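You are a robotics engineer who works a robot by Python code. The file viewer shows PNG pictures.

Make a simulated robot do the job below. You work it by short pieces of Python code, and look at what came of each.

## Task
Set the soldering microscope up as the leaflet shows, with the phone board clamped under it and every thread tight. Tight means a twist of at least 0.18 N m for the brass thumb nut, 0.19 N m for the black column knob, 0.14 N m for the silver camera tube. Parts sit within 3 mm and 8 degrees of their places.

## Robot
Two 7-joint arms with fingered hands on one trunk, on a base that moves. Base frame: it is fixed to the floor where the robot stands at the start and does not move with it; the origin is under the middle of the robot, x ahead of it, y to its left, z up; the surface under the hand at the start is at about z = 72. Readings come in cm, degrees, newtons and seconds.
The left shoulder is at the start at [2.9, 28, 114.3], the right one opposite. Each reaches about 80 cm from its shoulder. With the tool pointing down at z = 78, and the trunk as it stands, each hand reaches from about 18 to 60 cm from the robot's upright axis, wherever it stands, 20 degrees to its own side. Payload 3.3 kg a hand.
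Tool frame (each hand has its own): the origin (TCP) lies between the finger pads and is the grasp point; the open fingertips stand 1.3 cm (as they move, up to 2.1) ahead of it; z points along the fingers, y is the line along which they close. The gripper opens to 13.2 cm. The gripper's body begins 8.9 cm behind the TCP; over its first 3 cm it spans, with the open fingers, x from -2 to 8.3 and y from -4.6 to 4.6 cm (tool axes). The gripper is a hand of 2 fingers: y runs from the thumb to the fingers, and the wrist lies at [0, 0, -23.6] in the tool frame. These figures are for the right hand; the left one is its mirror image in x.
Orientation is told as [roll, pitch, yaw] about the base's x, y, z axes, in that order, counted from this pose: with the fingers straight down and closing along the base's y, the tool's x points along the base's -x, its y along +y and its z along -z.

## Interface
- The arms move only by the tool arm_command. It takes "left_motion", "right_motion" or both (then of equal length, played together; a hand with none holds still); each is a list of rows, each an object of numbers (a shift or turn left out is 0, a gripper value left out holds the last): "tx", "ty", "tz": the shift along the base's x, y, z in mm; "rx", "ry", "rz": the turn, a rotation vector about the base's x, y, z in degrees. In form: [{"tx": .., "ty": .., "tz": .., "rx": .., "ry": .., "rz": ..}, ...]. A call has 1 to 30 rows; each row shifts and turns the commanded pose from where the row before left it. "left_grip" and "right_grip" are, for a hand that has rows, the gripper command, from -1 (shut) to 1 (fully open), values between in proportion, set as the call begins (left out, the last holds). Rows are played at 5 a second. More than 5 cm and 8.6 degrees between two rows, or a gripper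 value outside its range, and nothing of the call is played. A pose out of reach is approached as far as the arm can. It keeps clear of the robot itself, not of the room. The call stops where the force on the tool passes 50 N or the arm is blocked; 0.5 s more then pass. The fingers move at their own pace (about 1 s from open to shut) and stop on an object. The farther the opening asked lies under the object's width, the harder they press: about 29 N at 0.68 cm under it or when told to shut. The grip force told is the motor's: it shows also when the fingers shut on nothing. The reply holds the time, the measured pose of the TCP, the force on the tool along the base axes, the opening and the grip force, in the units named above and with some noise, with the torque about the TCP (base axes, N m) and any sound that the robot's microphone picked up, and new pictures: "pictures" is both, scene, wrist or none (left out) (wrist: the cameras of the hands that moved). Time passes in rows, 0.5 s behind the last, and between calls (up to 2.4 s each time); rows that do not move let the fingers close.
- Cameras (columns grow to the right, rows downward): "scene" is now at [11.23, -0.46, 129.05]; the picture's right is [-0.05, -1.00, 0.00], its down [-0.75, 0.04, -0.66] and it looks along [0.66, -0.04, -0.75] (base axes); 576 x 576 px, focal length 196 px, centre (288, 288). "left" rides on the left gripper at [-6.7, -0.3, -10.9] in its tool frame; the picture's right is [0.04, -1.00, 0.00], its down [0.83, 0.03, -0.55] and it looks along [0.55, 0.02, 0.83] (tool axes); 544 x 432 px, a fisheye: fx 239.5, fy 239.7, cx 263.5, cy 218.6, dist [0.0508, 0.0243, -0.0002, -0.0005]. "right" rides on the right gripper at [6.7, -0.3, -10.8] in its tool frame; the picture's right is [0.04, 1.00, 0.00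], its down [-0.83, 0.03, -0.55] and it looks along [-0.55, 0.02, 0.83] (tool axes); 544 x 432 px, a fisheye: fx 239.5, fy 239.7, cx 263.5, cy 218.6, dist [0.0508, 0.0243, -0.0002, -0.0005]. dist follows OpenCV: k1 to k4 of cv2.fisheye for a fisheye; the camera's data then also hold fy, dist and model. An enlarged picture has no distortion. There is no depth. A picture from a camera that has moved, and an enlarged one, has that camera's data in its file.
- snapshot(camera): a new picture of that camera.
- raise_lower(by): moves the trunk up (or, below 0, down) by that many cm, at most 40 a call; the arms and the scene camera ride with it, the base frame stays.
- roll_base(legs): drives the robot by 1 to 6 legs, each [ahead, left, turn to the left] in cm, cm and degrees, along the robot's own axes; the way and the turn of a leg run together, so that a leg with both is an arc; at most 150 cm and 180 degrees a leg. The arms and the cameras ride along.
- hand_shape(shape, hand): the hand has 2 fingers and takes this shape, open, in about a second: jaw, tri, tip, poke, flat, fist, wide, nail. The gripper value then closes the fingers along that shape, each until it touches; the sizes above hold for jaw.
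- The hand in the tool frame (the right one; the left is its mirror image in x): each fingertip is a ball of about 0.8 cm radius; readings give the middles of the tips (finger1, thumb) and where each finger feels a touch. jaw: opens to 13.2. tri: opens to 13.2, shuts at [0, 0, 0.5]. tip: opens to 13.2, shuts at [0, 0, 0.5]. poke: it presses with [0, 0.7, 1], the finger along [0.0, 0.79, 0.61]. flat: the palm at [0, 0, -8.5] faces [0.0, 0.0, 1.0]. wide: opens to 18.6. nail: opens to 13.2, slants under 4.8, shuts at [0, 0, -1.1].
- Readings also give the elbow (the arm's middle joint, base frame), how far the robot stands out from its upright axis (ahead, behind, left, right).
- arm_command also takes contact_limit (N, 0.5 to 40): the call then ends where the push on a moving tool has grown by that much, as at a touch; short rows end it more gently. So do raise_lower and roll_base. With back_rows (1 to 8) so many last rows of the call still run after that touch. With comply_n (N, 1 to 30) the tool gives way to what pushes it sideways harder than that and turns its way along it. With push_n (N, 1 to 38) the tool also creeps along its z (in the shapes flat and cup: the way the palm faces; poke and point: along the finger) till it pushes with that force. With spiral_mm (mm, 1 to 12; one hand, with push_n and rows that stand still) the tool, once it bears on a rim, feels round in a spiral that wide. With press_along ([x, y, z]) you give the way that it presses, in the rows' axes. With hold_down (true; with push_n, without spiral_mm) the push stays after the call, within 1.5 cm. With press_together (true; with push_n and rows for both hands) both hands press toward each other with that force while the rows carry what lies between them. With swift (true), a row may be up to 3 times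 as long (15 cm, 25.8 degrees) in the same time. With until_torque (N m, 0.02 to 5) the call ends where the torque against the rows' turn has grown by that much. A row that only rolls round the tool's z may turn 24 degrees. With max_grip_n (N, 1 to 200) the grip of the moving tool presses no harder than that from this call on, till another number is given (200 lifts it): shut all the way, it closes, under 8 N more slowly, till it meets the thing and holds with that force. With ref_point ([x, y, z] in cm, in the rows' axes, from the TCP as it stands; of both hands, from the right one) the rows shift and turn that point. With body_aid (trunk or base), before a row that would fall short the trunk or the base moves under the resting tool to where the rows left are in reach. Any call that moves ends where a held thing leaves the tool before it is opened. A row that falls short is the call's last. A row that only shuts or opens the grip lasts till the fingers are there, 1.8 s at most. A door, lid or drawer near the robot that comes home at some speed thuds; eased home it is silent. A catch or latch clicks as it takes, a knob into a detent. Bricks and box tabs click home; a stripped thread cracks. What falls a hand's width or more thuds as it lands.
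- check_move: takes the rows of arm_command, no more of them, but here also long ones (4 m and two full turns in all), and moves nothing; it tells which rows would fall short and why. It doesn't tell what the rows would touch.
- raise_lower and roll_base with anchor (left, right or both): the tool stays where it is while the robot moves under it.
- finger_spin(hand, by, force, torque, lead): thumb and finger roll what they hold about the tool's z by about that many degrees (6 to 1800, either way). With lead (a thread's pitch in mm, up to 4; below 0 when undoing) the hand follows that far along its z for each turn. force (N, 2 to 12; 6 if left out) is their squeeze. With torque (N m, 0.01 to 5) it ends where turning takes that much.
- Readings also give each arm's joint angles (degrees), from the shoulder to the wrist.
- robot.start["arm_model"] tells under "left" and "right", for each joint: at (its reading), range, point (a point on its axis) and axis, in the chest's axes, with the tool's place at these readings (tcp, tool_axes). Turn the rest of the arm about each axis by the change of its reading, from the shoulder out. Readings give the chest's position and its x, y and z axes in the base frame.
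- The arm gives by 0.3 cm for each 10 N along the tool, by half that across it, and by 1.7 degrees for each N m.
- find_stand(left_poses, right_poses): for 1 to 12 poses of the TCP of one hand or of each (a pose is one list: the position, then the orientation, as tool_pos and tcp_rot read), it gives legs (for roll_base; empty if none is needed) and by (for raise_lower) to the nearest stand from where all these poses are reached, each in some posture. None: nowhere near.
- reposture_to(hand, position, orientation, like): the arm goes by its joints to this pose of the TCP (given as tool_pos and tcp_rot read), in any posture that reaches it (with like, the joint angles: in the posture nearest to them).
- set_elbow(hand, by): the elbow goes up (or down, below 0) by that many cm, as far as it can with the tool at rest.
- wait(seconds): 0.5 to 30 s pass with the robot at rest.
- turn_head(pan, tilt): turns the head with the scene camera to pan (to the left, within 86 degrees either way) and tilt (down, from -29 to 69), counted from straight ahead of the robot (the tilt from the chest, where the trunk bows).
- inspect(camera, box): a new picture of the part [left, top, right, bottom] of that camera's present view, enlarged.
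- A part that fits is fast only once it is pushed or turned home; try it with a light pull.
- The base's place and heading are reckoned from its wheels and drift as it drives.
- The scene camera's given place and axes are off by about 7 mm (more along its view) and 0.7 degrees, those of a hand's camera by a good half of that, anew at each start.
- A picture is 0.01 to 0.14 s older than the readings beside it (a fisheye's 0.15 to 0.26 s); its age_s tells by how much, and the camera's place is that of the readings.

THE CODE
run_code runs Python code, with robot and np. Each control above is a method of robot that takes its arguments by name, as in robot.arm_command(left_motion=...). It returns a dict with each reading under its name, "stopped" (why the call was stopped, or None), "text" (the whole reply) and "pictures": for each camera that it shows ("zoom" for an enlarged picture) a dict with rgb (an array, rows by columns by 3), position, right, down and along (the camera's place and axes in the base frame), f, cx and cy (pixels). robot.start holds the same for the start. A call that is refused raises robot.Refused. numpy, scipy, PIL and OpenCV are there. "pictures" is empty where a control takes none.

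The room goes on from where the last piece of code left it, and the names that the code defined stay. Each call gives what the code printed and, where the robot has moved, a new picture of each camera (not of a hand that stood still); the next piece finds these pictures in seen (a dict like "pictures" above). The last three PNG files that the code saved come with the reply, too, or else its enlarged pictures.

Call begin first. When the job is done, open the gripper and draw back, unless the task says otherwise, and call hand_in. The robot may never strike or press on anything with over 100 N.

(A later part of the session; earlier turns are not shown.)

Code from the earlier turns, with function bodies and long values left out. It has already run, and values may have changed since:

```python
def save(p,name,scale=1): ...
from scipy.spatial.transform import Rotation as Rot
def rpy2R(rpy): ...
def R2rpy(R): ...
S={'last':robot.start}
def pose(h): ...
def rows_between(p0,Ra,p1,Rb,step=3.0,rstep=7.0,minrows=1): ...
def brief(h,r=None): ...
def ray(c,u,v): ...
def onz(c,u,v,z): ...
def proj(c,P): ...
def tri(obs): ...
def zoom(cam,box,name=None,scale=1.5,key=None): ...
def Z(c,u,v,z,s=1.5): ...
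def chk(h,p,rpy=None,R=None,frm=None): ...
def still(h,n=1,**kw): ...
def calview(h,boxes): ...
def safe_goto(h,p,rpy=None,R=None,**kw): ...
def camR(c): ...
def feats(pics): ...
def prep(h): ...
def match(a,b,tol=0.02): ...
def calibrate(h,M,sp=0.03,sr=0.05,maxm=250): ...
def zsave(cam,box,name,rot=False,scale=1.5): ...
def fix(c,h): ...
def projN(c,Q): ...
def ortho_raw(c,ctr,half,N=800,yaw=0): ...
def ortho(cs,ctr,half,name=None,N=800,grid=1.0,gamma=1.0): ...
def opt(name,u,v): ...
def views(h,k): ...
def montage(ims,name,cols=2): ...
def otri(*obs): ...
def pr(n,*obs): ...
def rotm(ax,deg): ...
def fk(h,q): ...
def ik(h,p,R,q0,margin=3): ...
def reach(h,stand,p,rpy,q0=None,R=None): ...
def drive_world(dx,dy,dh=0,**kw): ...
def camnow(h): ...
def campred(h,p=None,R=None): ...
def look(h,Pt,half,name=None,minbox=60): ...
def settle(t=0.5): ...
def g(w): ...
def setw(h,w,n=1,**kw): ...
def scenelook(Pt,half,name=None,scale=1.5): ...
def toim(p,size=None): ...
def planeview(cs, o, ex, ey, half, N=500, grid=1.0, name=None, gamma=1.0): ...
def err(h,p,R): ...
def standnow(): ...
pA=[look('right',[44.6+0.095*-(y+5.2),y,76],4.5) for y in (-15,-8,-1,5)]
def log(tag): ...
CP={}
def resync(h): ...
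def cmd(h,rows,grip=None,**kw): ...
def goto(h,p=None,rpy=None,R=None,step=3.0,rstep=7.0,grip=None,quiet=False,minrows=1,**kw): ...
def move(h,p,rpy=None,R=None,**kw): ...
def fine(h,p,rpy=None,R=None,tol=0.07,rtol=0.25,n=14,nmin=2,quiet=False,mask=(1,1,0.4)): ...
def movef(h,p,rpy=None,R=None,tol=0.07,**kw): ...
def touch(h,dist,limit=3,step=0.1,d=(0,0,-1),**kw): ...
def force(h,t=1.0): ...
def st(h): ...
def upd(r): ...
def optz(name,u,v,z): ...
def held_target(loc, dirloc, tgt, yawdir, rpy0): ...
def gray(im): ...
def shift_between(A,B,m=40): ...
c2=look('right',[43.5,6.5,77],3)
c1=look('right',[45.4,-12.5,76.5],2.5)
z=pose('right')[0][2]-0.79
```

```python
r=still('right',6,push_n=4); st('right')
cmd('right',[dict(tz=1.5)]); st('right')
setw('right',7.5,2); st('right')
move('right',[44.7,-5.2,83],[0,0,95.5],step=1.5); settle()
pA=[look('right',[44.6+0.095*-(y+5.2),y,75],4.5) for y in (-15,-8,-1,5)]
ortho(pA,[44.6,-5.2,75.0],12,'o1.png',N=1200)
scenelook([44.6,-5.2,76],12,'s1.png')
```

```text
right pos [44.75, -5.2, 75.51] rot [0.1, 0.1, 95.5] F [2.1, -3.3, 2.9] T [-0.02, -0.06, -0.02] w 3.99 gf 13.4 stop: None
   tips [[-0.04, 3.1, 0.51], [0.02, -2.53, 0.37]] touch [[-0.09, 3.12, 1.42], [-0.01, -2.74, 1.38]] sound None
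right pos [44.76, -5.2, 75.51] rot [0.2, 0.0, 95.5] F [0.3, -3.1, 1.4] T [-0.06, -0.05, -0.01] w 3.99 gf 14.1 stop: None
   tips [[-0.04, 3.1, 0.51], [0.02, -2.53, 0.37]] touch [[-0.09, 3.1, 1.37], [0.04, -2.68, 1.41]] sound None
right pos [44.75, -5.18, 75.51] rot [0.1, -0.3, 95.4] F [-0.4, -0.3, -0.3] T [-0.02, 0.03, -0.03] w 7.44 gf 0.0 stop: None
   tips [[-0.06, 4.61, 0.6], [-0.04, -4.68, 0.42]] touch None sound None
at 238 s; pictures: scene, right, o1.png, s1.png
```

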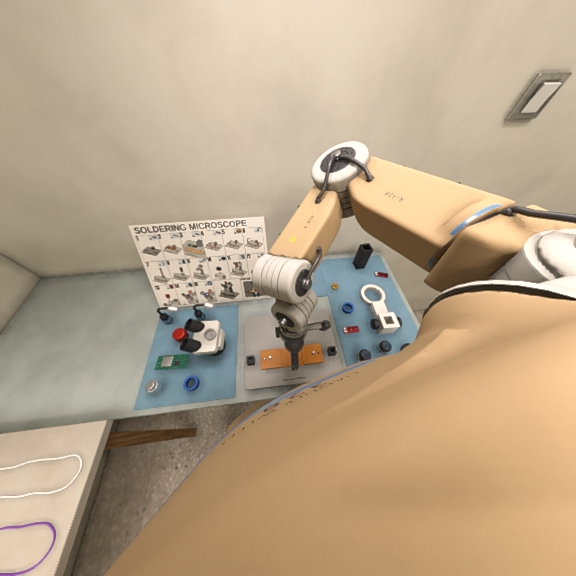

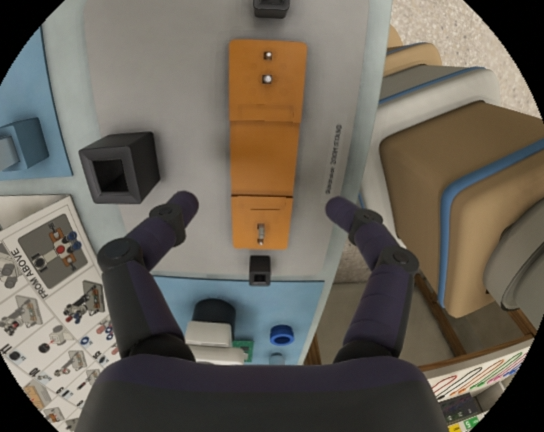

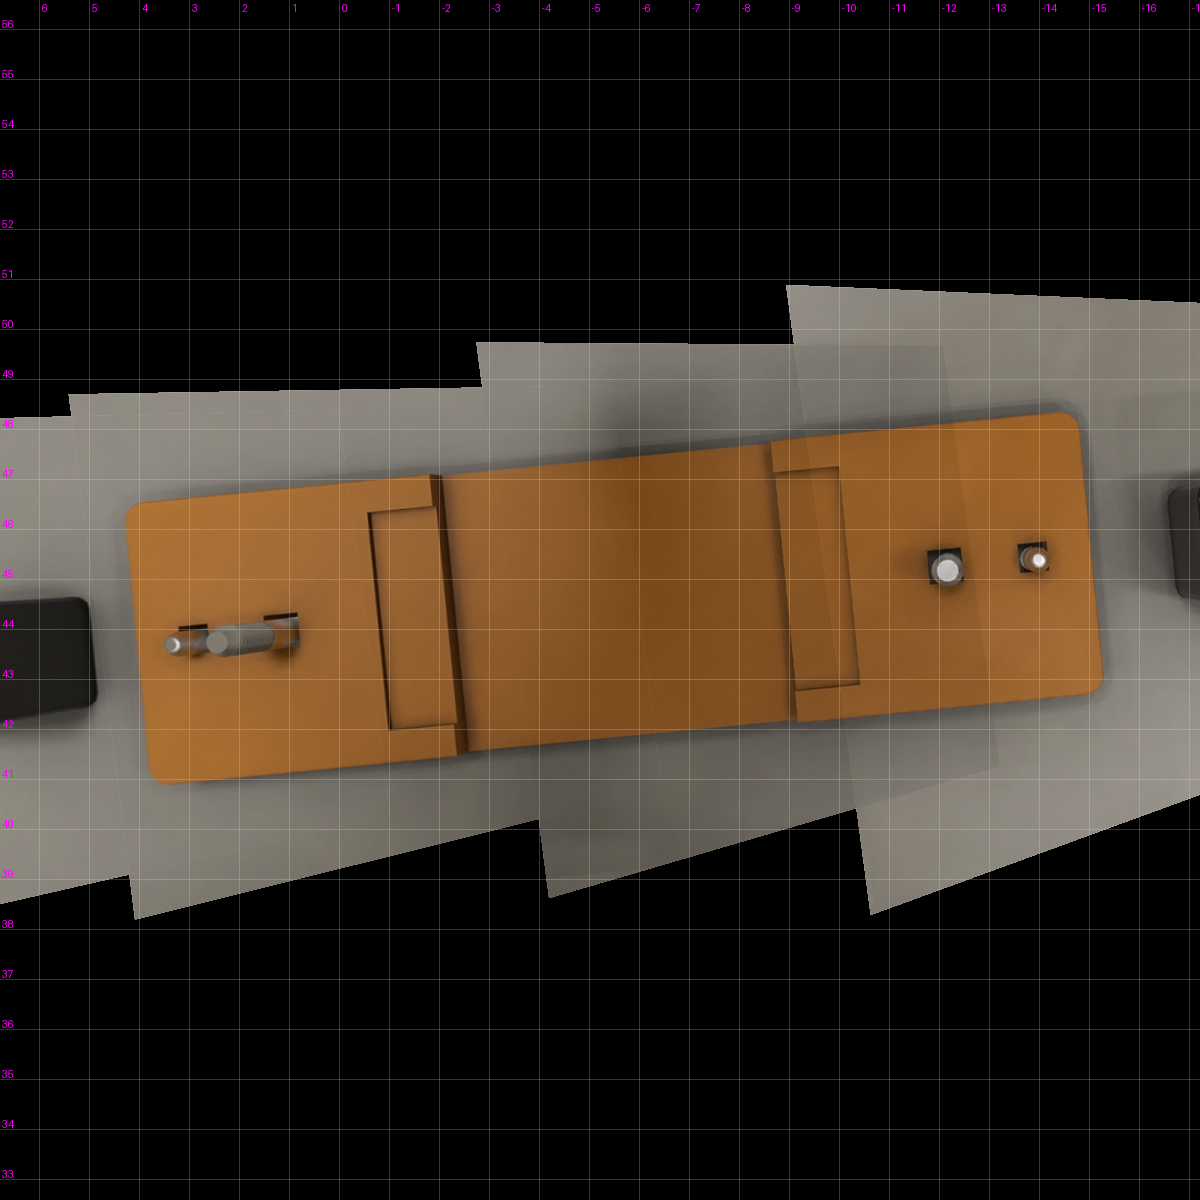

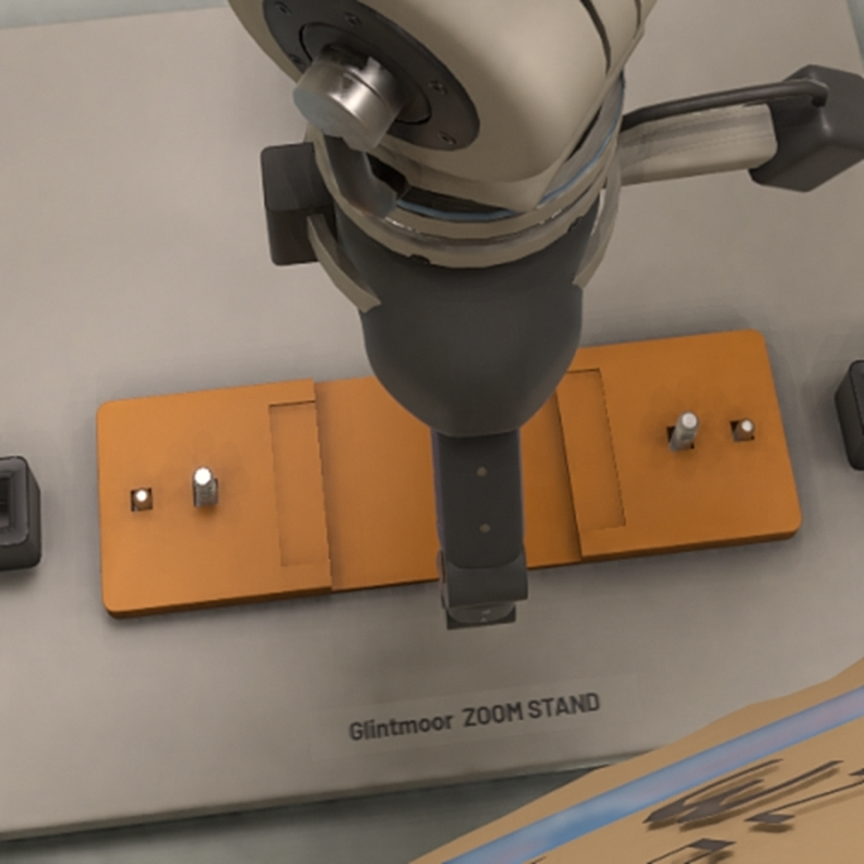

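```python
move('right',[56,-12,88],[0,0,95]); move('right',[64,-28,100],[0,0,80])
resync('left')
upd(robot.turn_head(pan=-5,tilt=55))
move('left',[38,36,100],[0,0,120],grip=g(5.3))
movef('left',[42,35,90],[0,0,170]); settle(); print(S['last']['left_joint angles'])
bA=[look('left',[43.7,32.5,73.4],7,'l1.png')]
ortho(bA,[43.7,32.5,73.4],7,'o1.png',N=900)
movef('left',[43.7,33,84],[0,0,93]); settle()
bB=[look('left',[43.7,32.5,73.4],7)]
ortho(bB,[43.7,32.5,73.4],7,'o2.png',N=900)
scenelook([43.7,32.5,74],8,'s1.png')
```

```text
NOT REACHABLE [64, -28, 100] None right hand would fall short: row 3 (row 3: joint 3, 5 at its end (1 is at the shoulder); short by 2.1 cm and 1.0 degrees; another posture of the arm reaches the last pose; with body_aid the robot looks for a place from which the rows are in reach)
right fingertips at the last pose, as now bent (base frame): [[59.7, -27.3, 99.5], [68.8, -28.9, 99.6]]
Traceback (most recent call last):
  File "code42", line 2, in <module>
    move('right',[56,-12,88],[0,0,95]); move('right',[64,-28,100],[0,0,80])
                                        ~~~~^^^^^^^^^^^^^^^^^^^^^^^^^^^^^^^
  File "code31", line 41, in move
    if r is None: raise RuntimeError('unreachable')
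                  ^^^^^^^^^^^^^^^^^^^^^^^^^^^^^^^^^
RuntimeError: unreachable
at 240 s; pictures: scene, right
```

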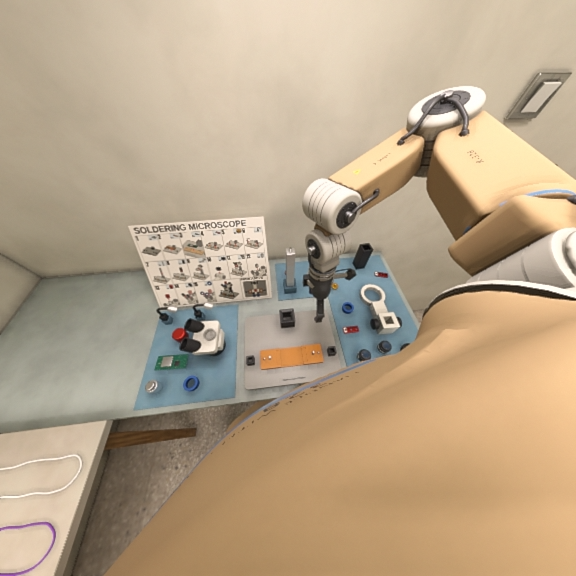

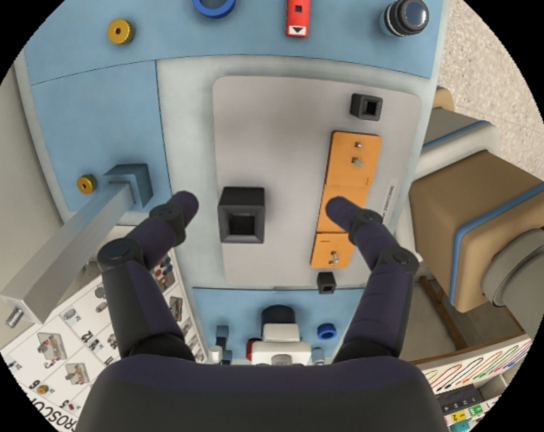

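```python
move('right',[66,-28,90],[0,0,80])
resync('left')
upd(robot.turn_head(pan=-5,tilt=55))
move('left',[38,36,100],[0,0,120],grip=g(5.3))
movef('left',[40,36,90],[0,0,170]); settle(); print(S['last']['left_joint angles'])
bA=[look('left',[43.7,32.5,73.4],7,'l1.png')]
ortho(bA,[43.7,32.5,73.4],7,'o1.png',N=900)
move('left',[42,35,90],[0,0,93])
movef('left',[43.7,33,84],[0,0,93]); settle()
bB=[look('left',[43.7,32.5,73.4],7)]
ortho(bB,[43.7,32.5,73.4],7,'o2.png',N=900)
scenelook([43.7,32.5,74],8,'s1.png')
```

```text
fine 13 [ 0.   -0.13  0.03] [0.052 0.295 0.1  ] F [0.4, 0.2, 0.1]
[103.7, 21.4, -119.4, 92.2, -64.5, 10.7, 25.8]
fine 13 [0.   0.08 0.07] [-0.1   -0.005 -0.   ] F [-0.3, -0.4, 0.0]
at 265 s; pictures: scene, right, left, o1.png, o2.png, s1.png
```

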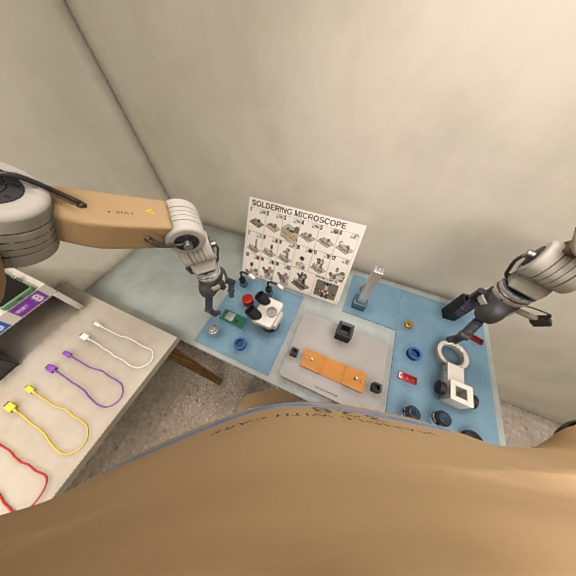

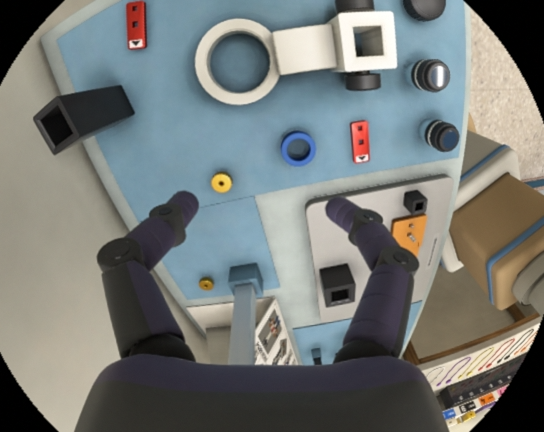

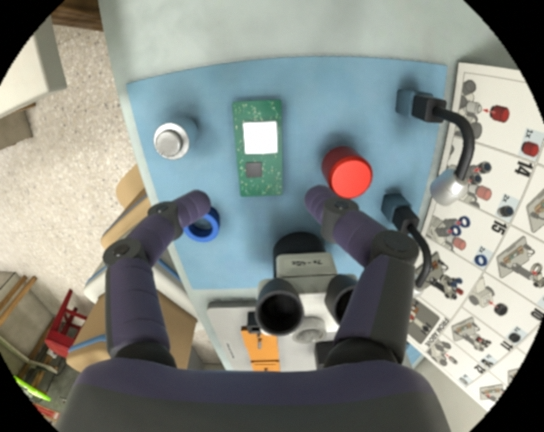

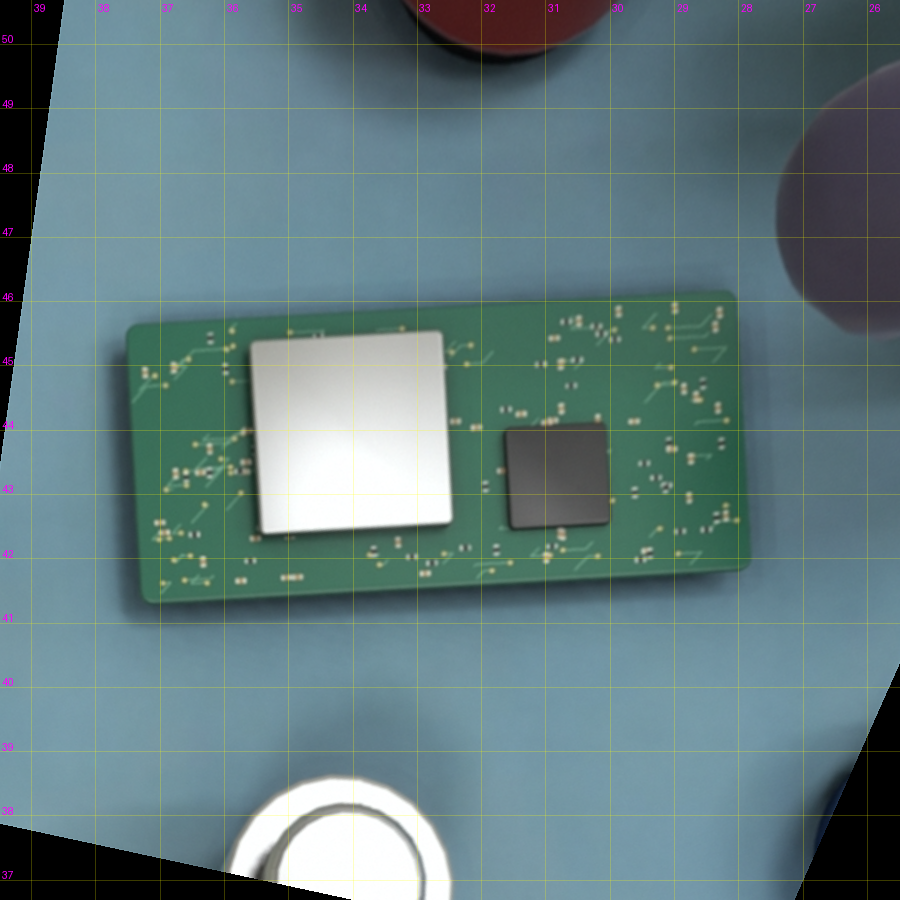

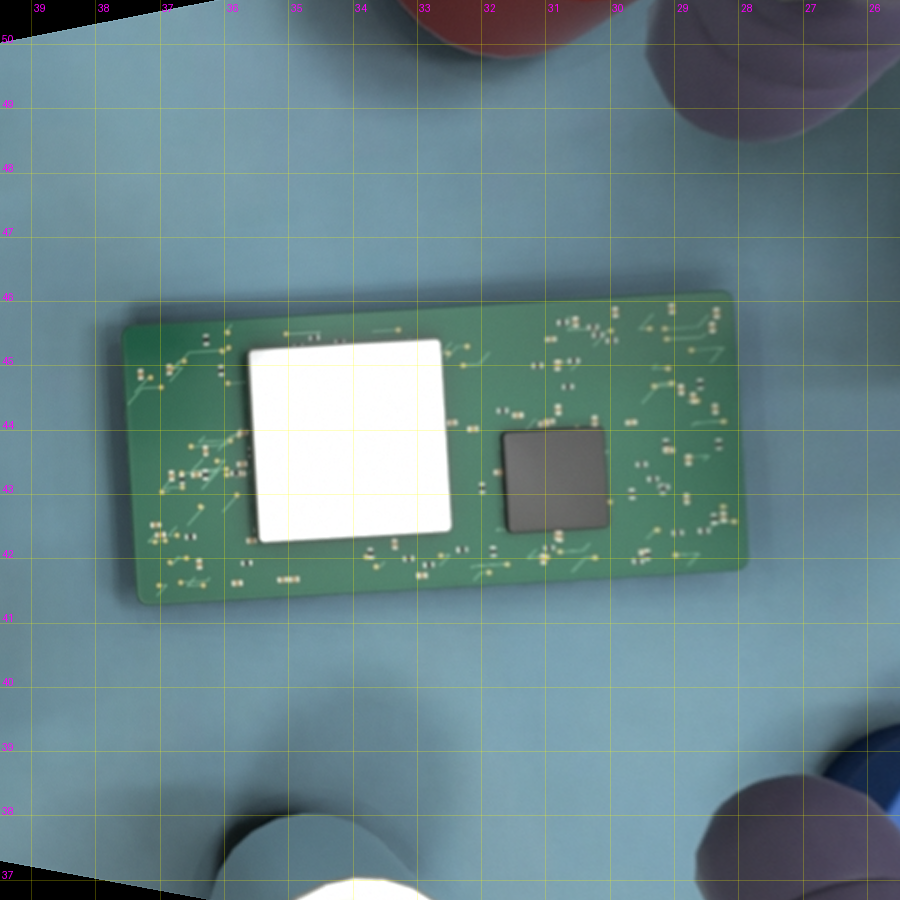

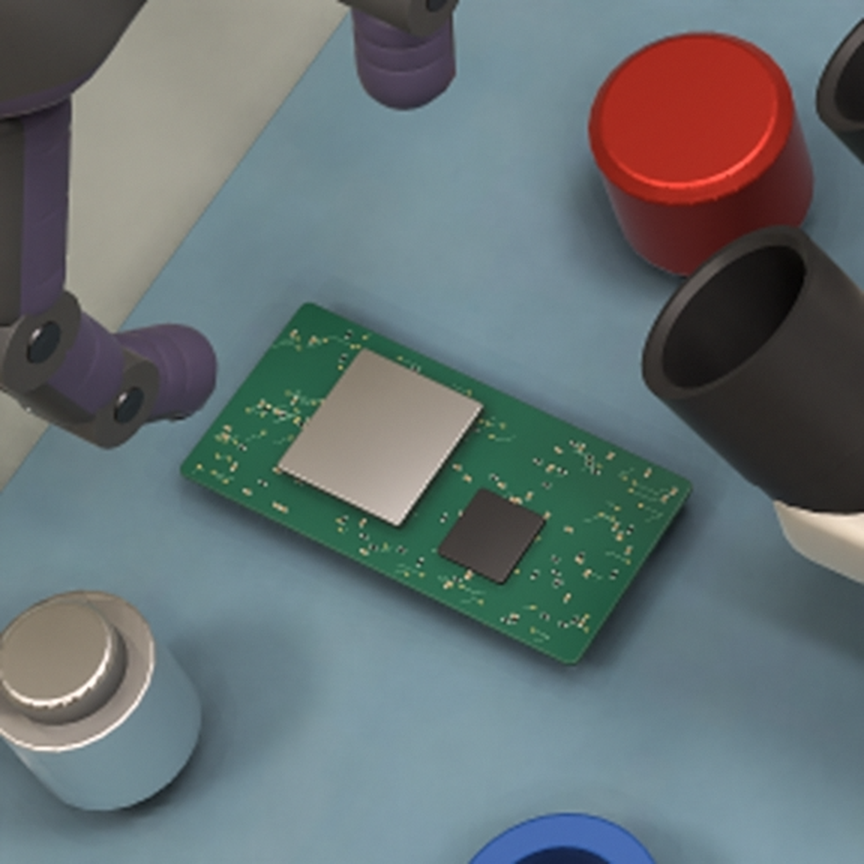

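```python
def fine(h,p,rpy=None,R=None,tol=0.09,rtol=0.35,n=6,nmin=1,quiet=False,mask=(1,1,0.5)):
    Rb=R if R is not None else (rpy2R(rpy) if rpy is not None else None)
    p=np.array(p,float); i=0
    for i in range(n):
        d,rv=err(h,p,Rb if Rb is not None else pose(h)[1])
        rok=np.linalg.norm(rv)<rtol*(1+i/6)
        if i>=nmin and np.linalg.norm(d*mask)<tol and rok: break
        dd=(p-CP[h]['p'])*10
        if i>=2 and np.linalg.norm(dd)<0.5: dd=dd+d*5
        w=dict(tx=float(dd[0]),ty=float(dd[1]),tz=float(dd[2]))
        if not rok:
            rr=Rot.from_matrix(Rb@CP[h]['R'].T).as_rotvec(degrees=True)
            if np.linalg.norm(rr)<0.1: rr=0.1*rv/np.linalg.norm(rv)
            w.update(rx=float(rr[0]),ry=float(rr[1]),rz=float(rr[2]))
        r=cmd(h,[w])
        if r['stopped']: print('STOP',r['stopped']); break
    if not quiet: print('fine',i,*err(h,p,Rb if Rb is not None else pose(h)[1]),'F',S['last'][h+'_contact_force'])
def movef(h,p,rpy=None,R=None,tol=0.09,**kw):
    Rb=R if R is not None else (rpy2R(rpy) if rpy is not None else None)
    move(h,p,R=Rb,**kw); return fine(h,p,R=Rb,tol=tol)
movef('left',[43.73,32.7,79.5],[0,0,93.2])
r=goto('left',[43.73,32.7,74.15],step=0.3,contact_limit=3); settle(); st('left')
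bB=[look('left',[43.7,32.7,73.4],6.5)]
ortho(bB,[43.73,32.7,73.4],6,'o2.png',N=900)
scenelook([43.7,32.5,75],9,'s1.png')
```

```text
fine 3 [ 0.   -0.02 -0.08] [0.1   0.005 0.3  ] F [-0.1, -0.2, -0.7]
left pos [43.78, 32.58, 74.2] rot [0.1, 0.1, 92.9] F [-0.5, 0.7, 1.1] T [-0.01, -0.01, 0.03] w 5.27 gf 0.1 stop: None
left pos [43.8, 32.57, 74.18] rot [0.1, 0.1, 92.9] F [-0.2, -0.8, -0.4] T [0.01, 0.0, 0.01] w 5.27 gf 0.0 stop: None
   tips [[-0.09, 3.44, 0.53], [-0.04, -3.52, 0.48]] touch None sound None
at 271 s; pictures: scene, left, o2.png, s1.png
```

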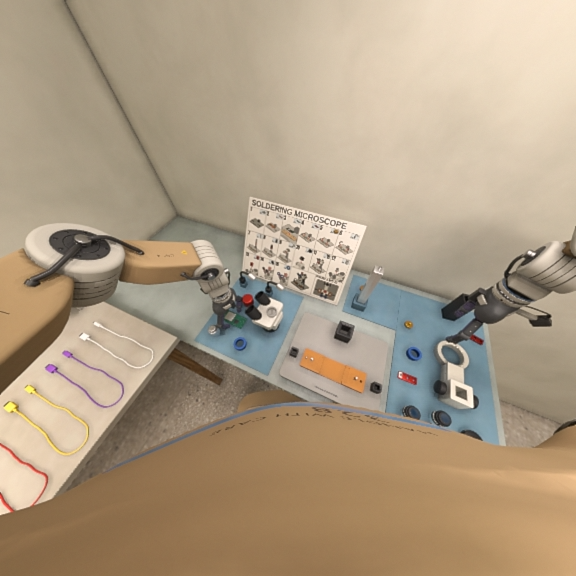

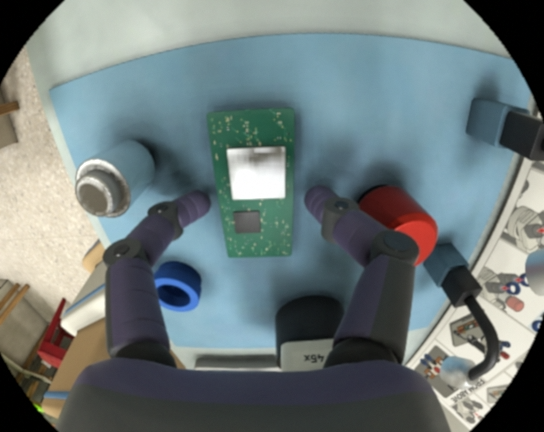

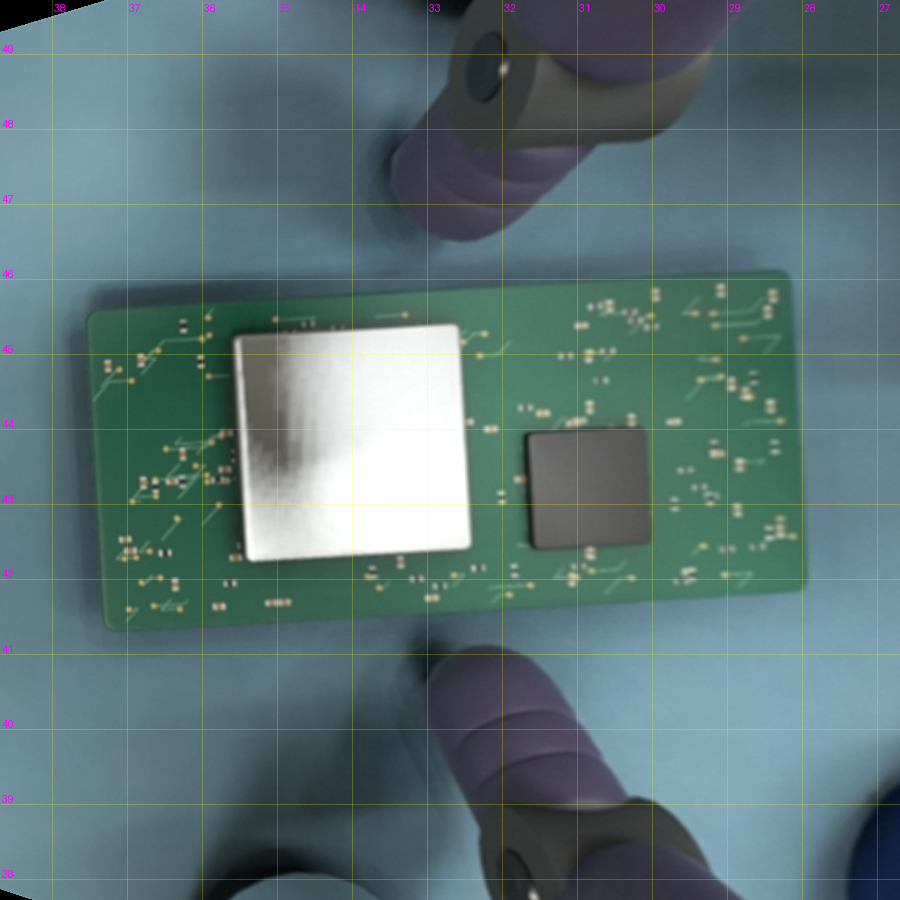

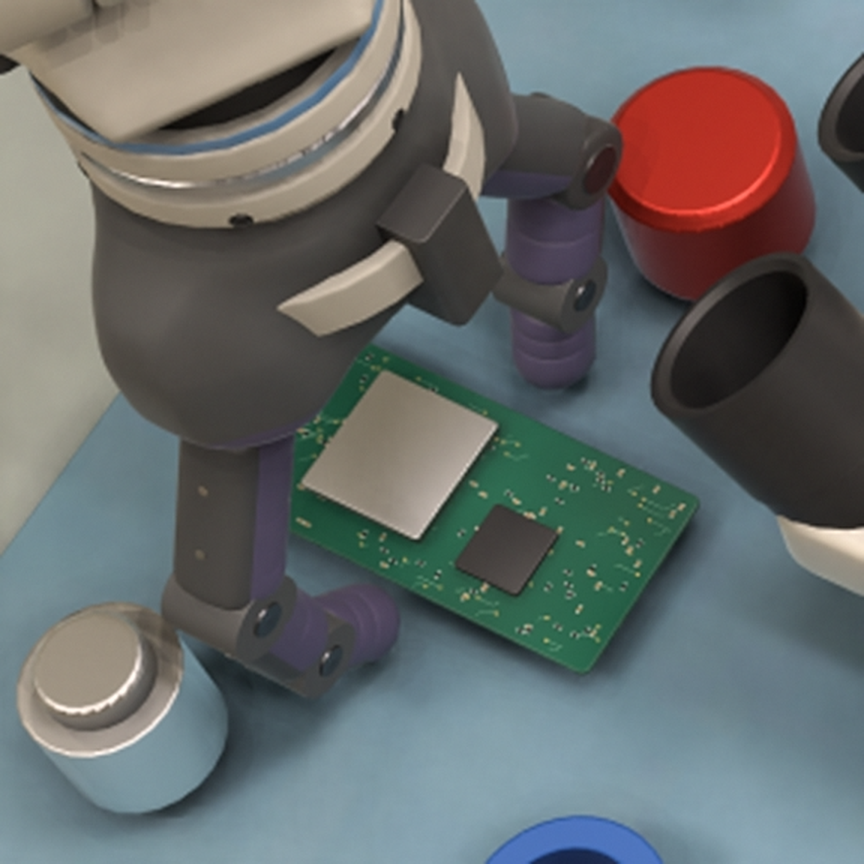

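```python
cmd('left',[dict(tx=-0.3,ty=1.5,tz=-1.7)]); st('left')
r=cmd('left',[dict(tx=0)]*6,grip=-1,max_grip_n=5); st('left'); settle(1); st('left')
bB=[look('left',[43.7,32.7,73.4],6.5)]
ortho(bB,[43.73,32.7,73.25],6,'o2.png',N=900)
scenelook([43.7,32.5,75],7,'s1.png')
```

```text
left pos [43.76, 32.76, 74.01] rot [0.1, 0.1, 92.9] F [-0.6, 1.3, 0.6] T [-0.02, 0.03, -0.01] w 5.27 gf 0.0 stop: None
   tips [[-0.09, 3.44, 0.53], [-0.04, -3.52, 0.48]] touch None sound None
left pos [43.82, 32.68, 74.15] rot [0.0, 0.1, 92.9] F [0.5, -0.4, 3.5] T [0.03, -0.01, 0.0] w 3.82 gf 4.9 stop: None
   tips [[0.01, 2.83, 0.5], [-0.07, -2.64, 0.44]] touch [[-0.04, 2.31, 0.7], [-0.01, -2.12, 0.85]] sound None
left pos [43.81, 32.69, 74.17] rot [0.0, 0.1, 92.9] F [0.2, -1.2, 3.8] T [-0.02, -0.03, 0.0] w 3.82 gf 4.7 stop: None
   tips [[0.01, 2.68, 0.42], [-0.07, -2.64, 0.44]] touch [[0.01, 2.28, 0.92], [0.04, -2.1, 0.9]] sound None
at 275 s; pictures: scene, left, o2.png, s1.png
```

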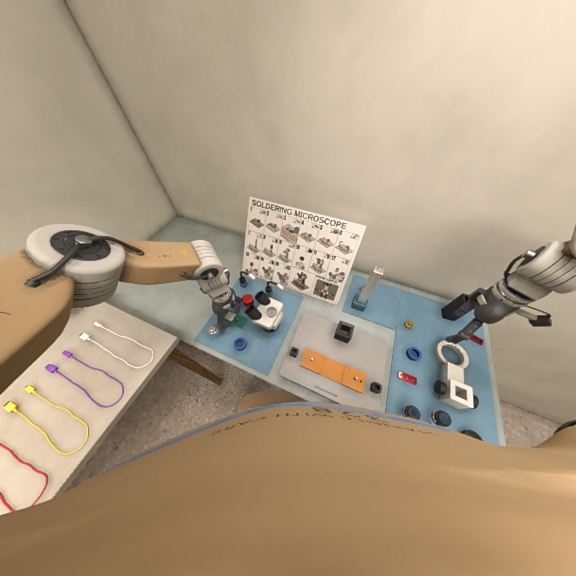

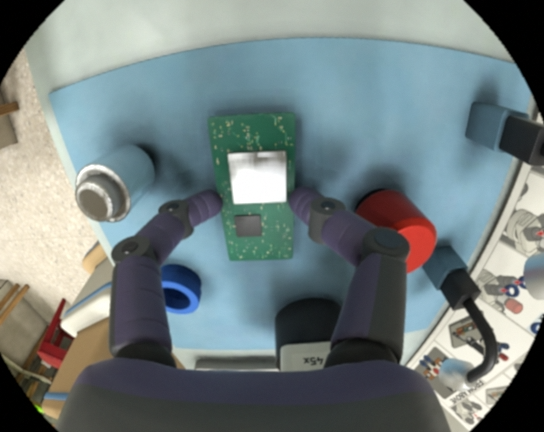

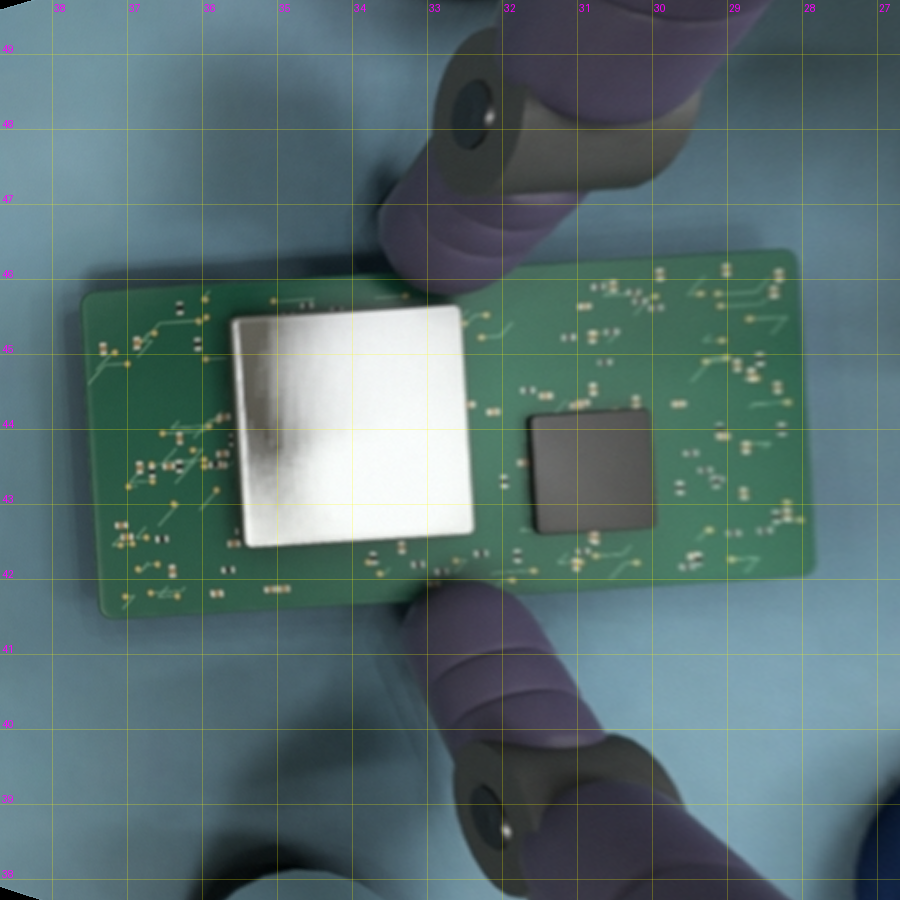

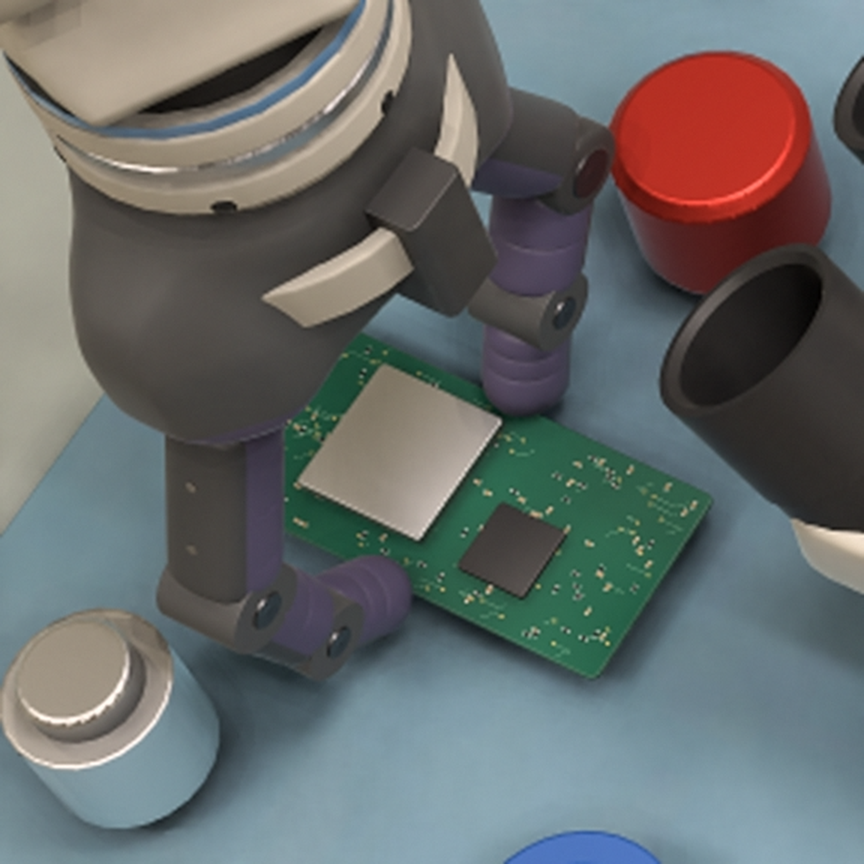

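```python
cmd('left',[dict(tz=1.5)]*5); st('left'); settle(2); st('left'); settle(2); st('left')
bB=[look('left',[43.7,32.7,74],6.5)]
ortho(bB,[43.73,32.7,pose('left')[0][2]-0.9],6,'o2.png',N=900)
scenelook([43.7,32.5,75],7,'s1.png')
```

```text
left pos [43.72, 32.61, 74.78] rot [0.1, 0.1, 92.9] F [-1.0, -0.1, 0.1] T [0.0, -0.02, -0.01] w 2.55 gf 5.0 stop: None
   tips [[-0.01, 1.81, 0.37], [0.01, -1.96, 0.3]] touch [[-0.33, 1.88, 1.25], [-0.19, -1.99, 1.27]] sound None
left pos [43.72, 32.62, 74.8] rot [0.1, 0.1, 92.9] F [-0.2, 0.8, 3.0] T [-0.01, 0.0, -0.03] w 0.32 gf 0.1 stop: None
   tips [[0.03, 0.71, 0.42], [0.03, -0.81, 0.44]] touch [[-0.1, 0.44, 1.06], None] sound None
left pos [43.73, 32.66, 74.87] rot [0.1, 0.1, 92.9] F [0.8, 0.6, 2.4] T [-0.02, -0.01, -0.03] w 0.0 gf 5.2 stop: None
   tips [[-0.01, 0.61, 0.39], [-0.09, -0.71, 0.41]] touch None sound None
at 281 s; pictures: scene, left, o2.png, s1.png
```

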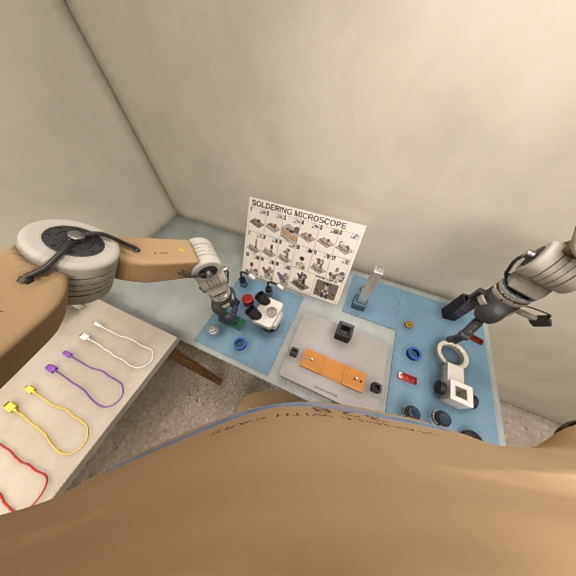

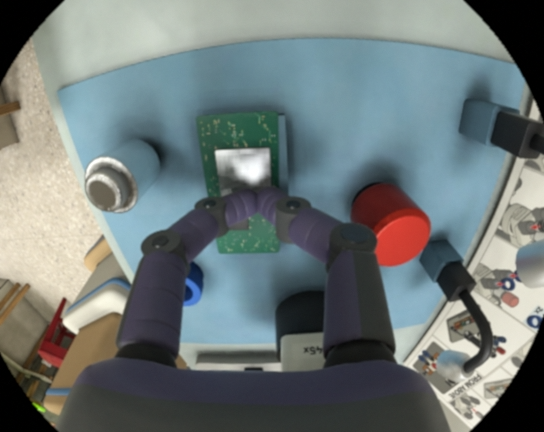

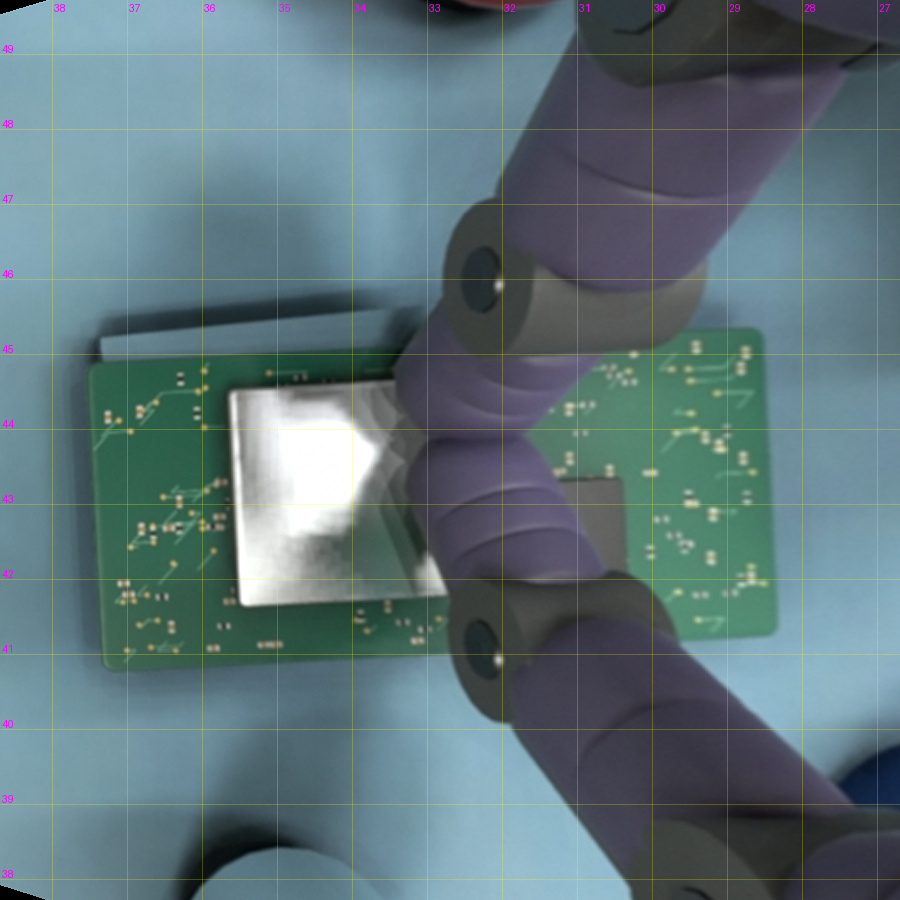

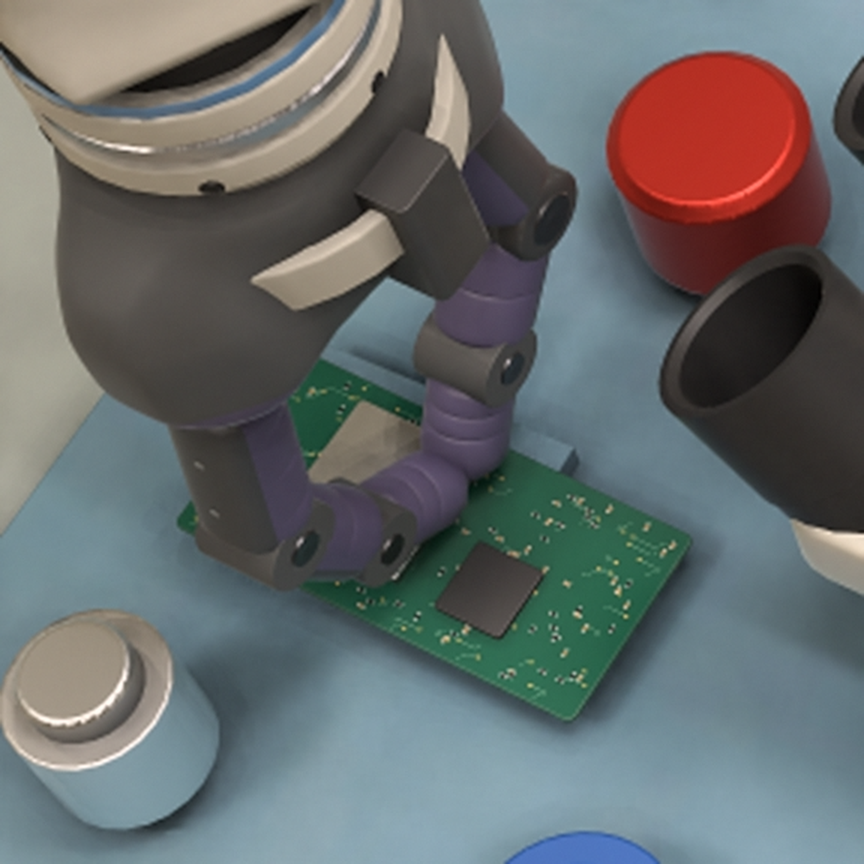

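```python
cmd('left',[dict(tz=10),dict(tz=20),dict(tz=20)]); setw('left',5.6,2); settle(); st('left')
bB=[look('left',[43.3,32.7,73.3],6.5)]
ortho(bB,[43.3,32.7,73.25],6,'o2.png',N=900)
scenelook([43.3,32.5,73],6.5,'s1.png')
c=look('right',[43.3,32.7,73.3],6.5,'r1.png',minbox=40)
```

```text
left pos [43.65, 32.67, 75.74] rot [0.1, 0.1, 92.9] F [0.3, -0.5, 0.1] T [-0.02, -0.01, -0.01] w 5.54 gf 0.1 stop: None
   tips [[-0.01, 3.65, 0.51], [0.04, -3.59, 0.5]] touch None sound None
at 283 s; pictures: scene, left, o2.png, s1.png, r1.png
```

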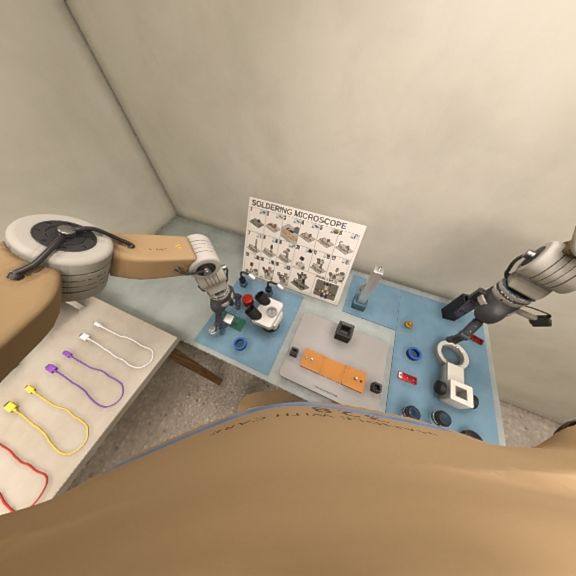

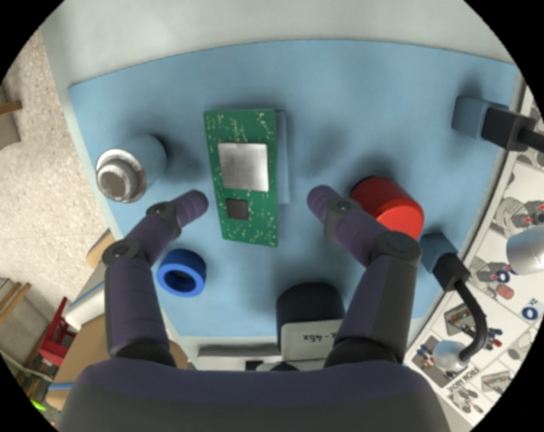

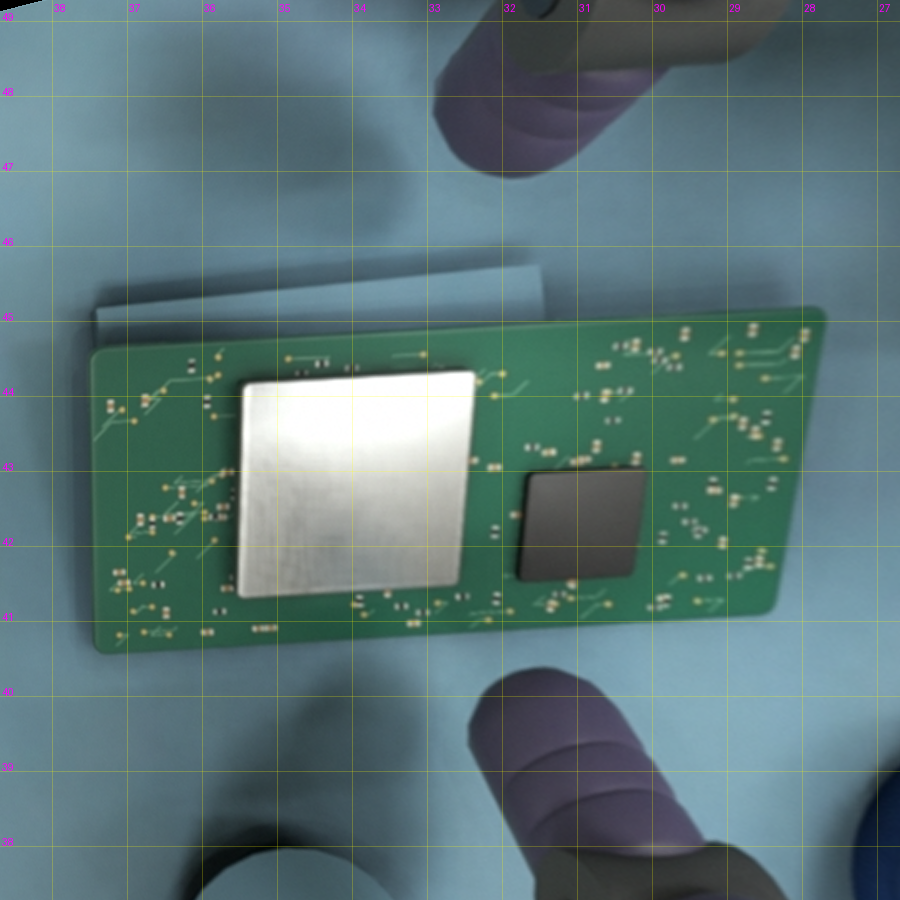

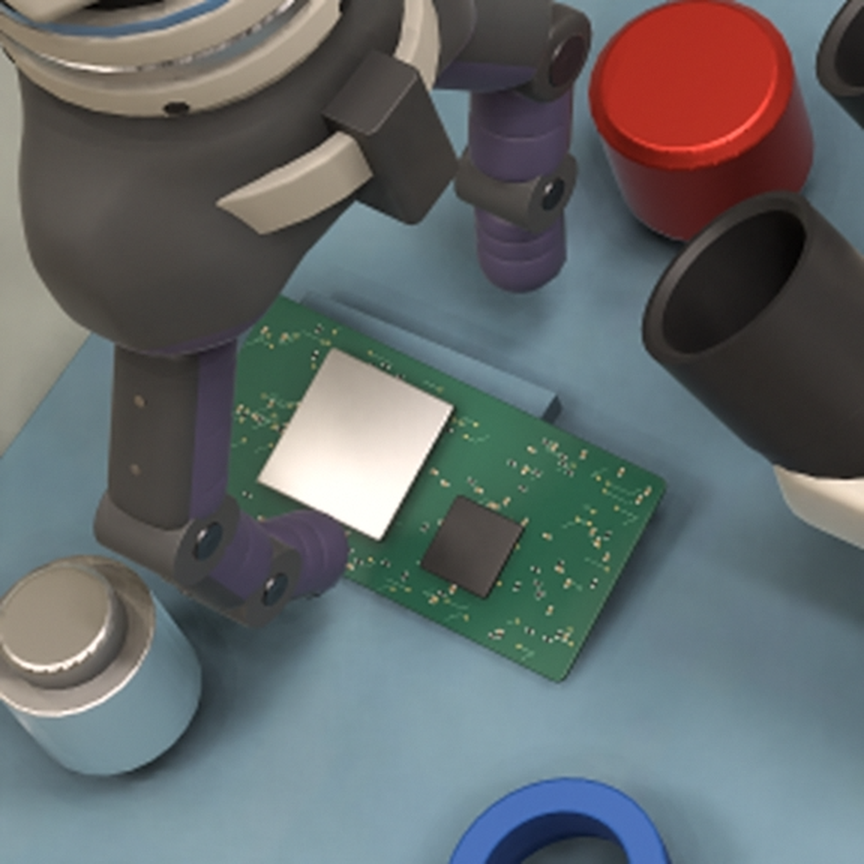

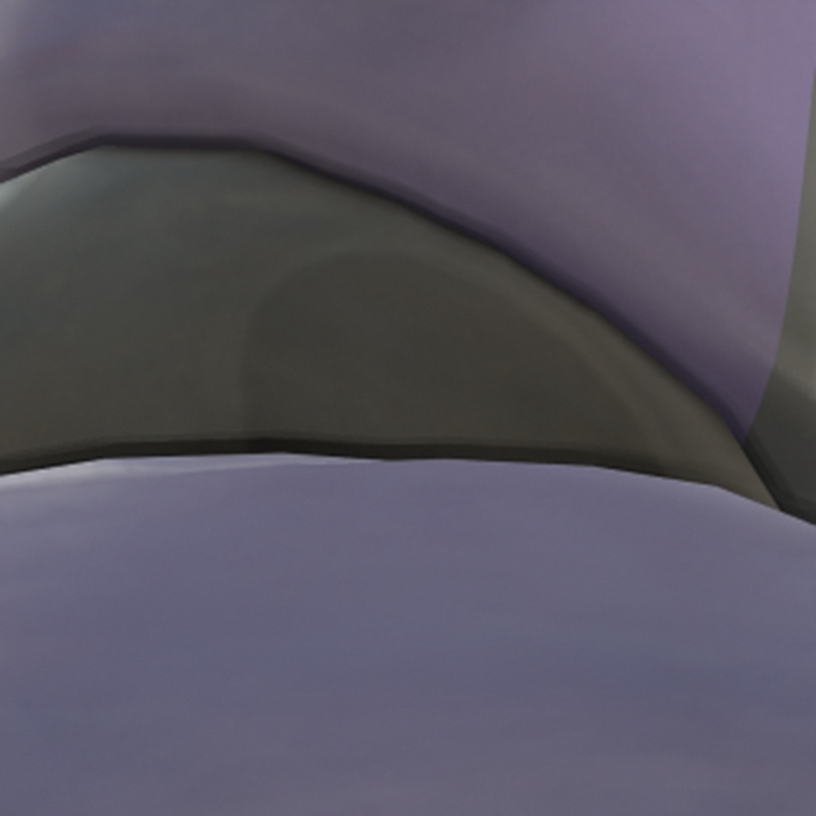

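```python
_cmd0=cmd
def cmd(h,rows,grip=None,**kw):
    r=_cmd0(h,rows,grip,**kw)
    if r['stopped'] and 'contact_limit' not in kw: print('STOPPED:',r['stopped'])
    return r
resync('left')
move('left',[43.7,33,82],[0,0,93],step=1.5); move('left',[44,34,83],[0,0,183],grip=g(3.0))
movef('left',[44.1,34,78],[0,0,183]); settle(); st('left')
bA=[look('left',[43.3,33,73.3],6.5,'l1.png')]
ortho(bA,[43.3,32.7,73.25],6,'o1.png',N=900)
```

```text
fine 3 [-0.02  0.01 -0.01] [-0.089 -0.205  0.   ] F [0.2, 0.6, 0.0]
left pos [44.12, 34.0, 78.02] rot [-0.1, -0.2, -177.0] F [0.7, 0.1, -0.3] T [0.0, 0.0, 0.02] w 2.84 gf 0.0 stop: None
   tips [[0.03, 2.29, 0.52], [0.0, -2.29, 0.45]] touch None sound None
at 291 s; pictures: scene, left, l1.png, o1.png
```

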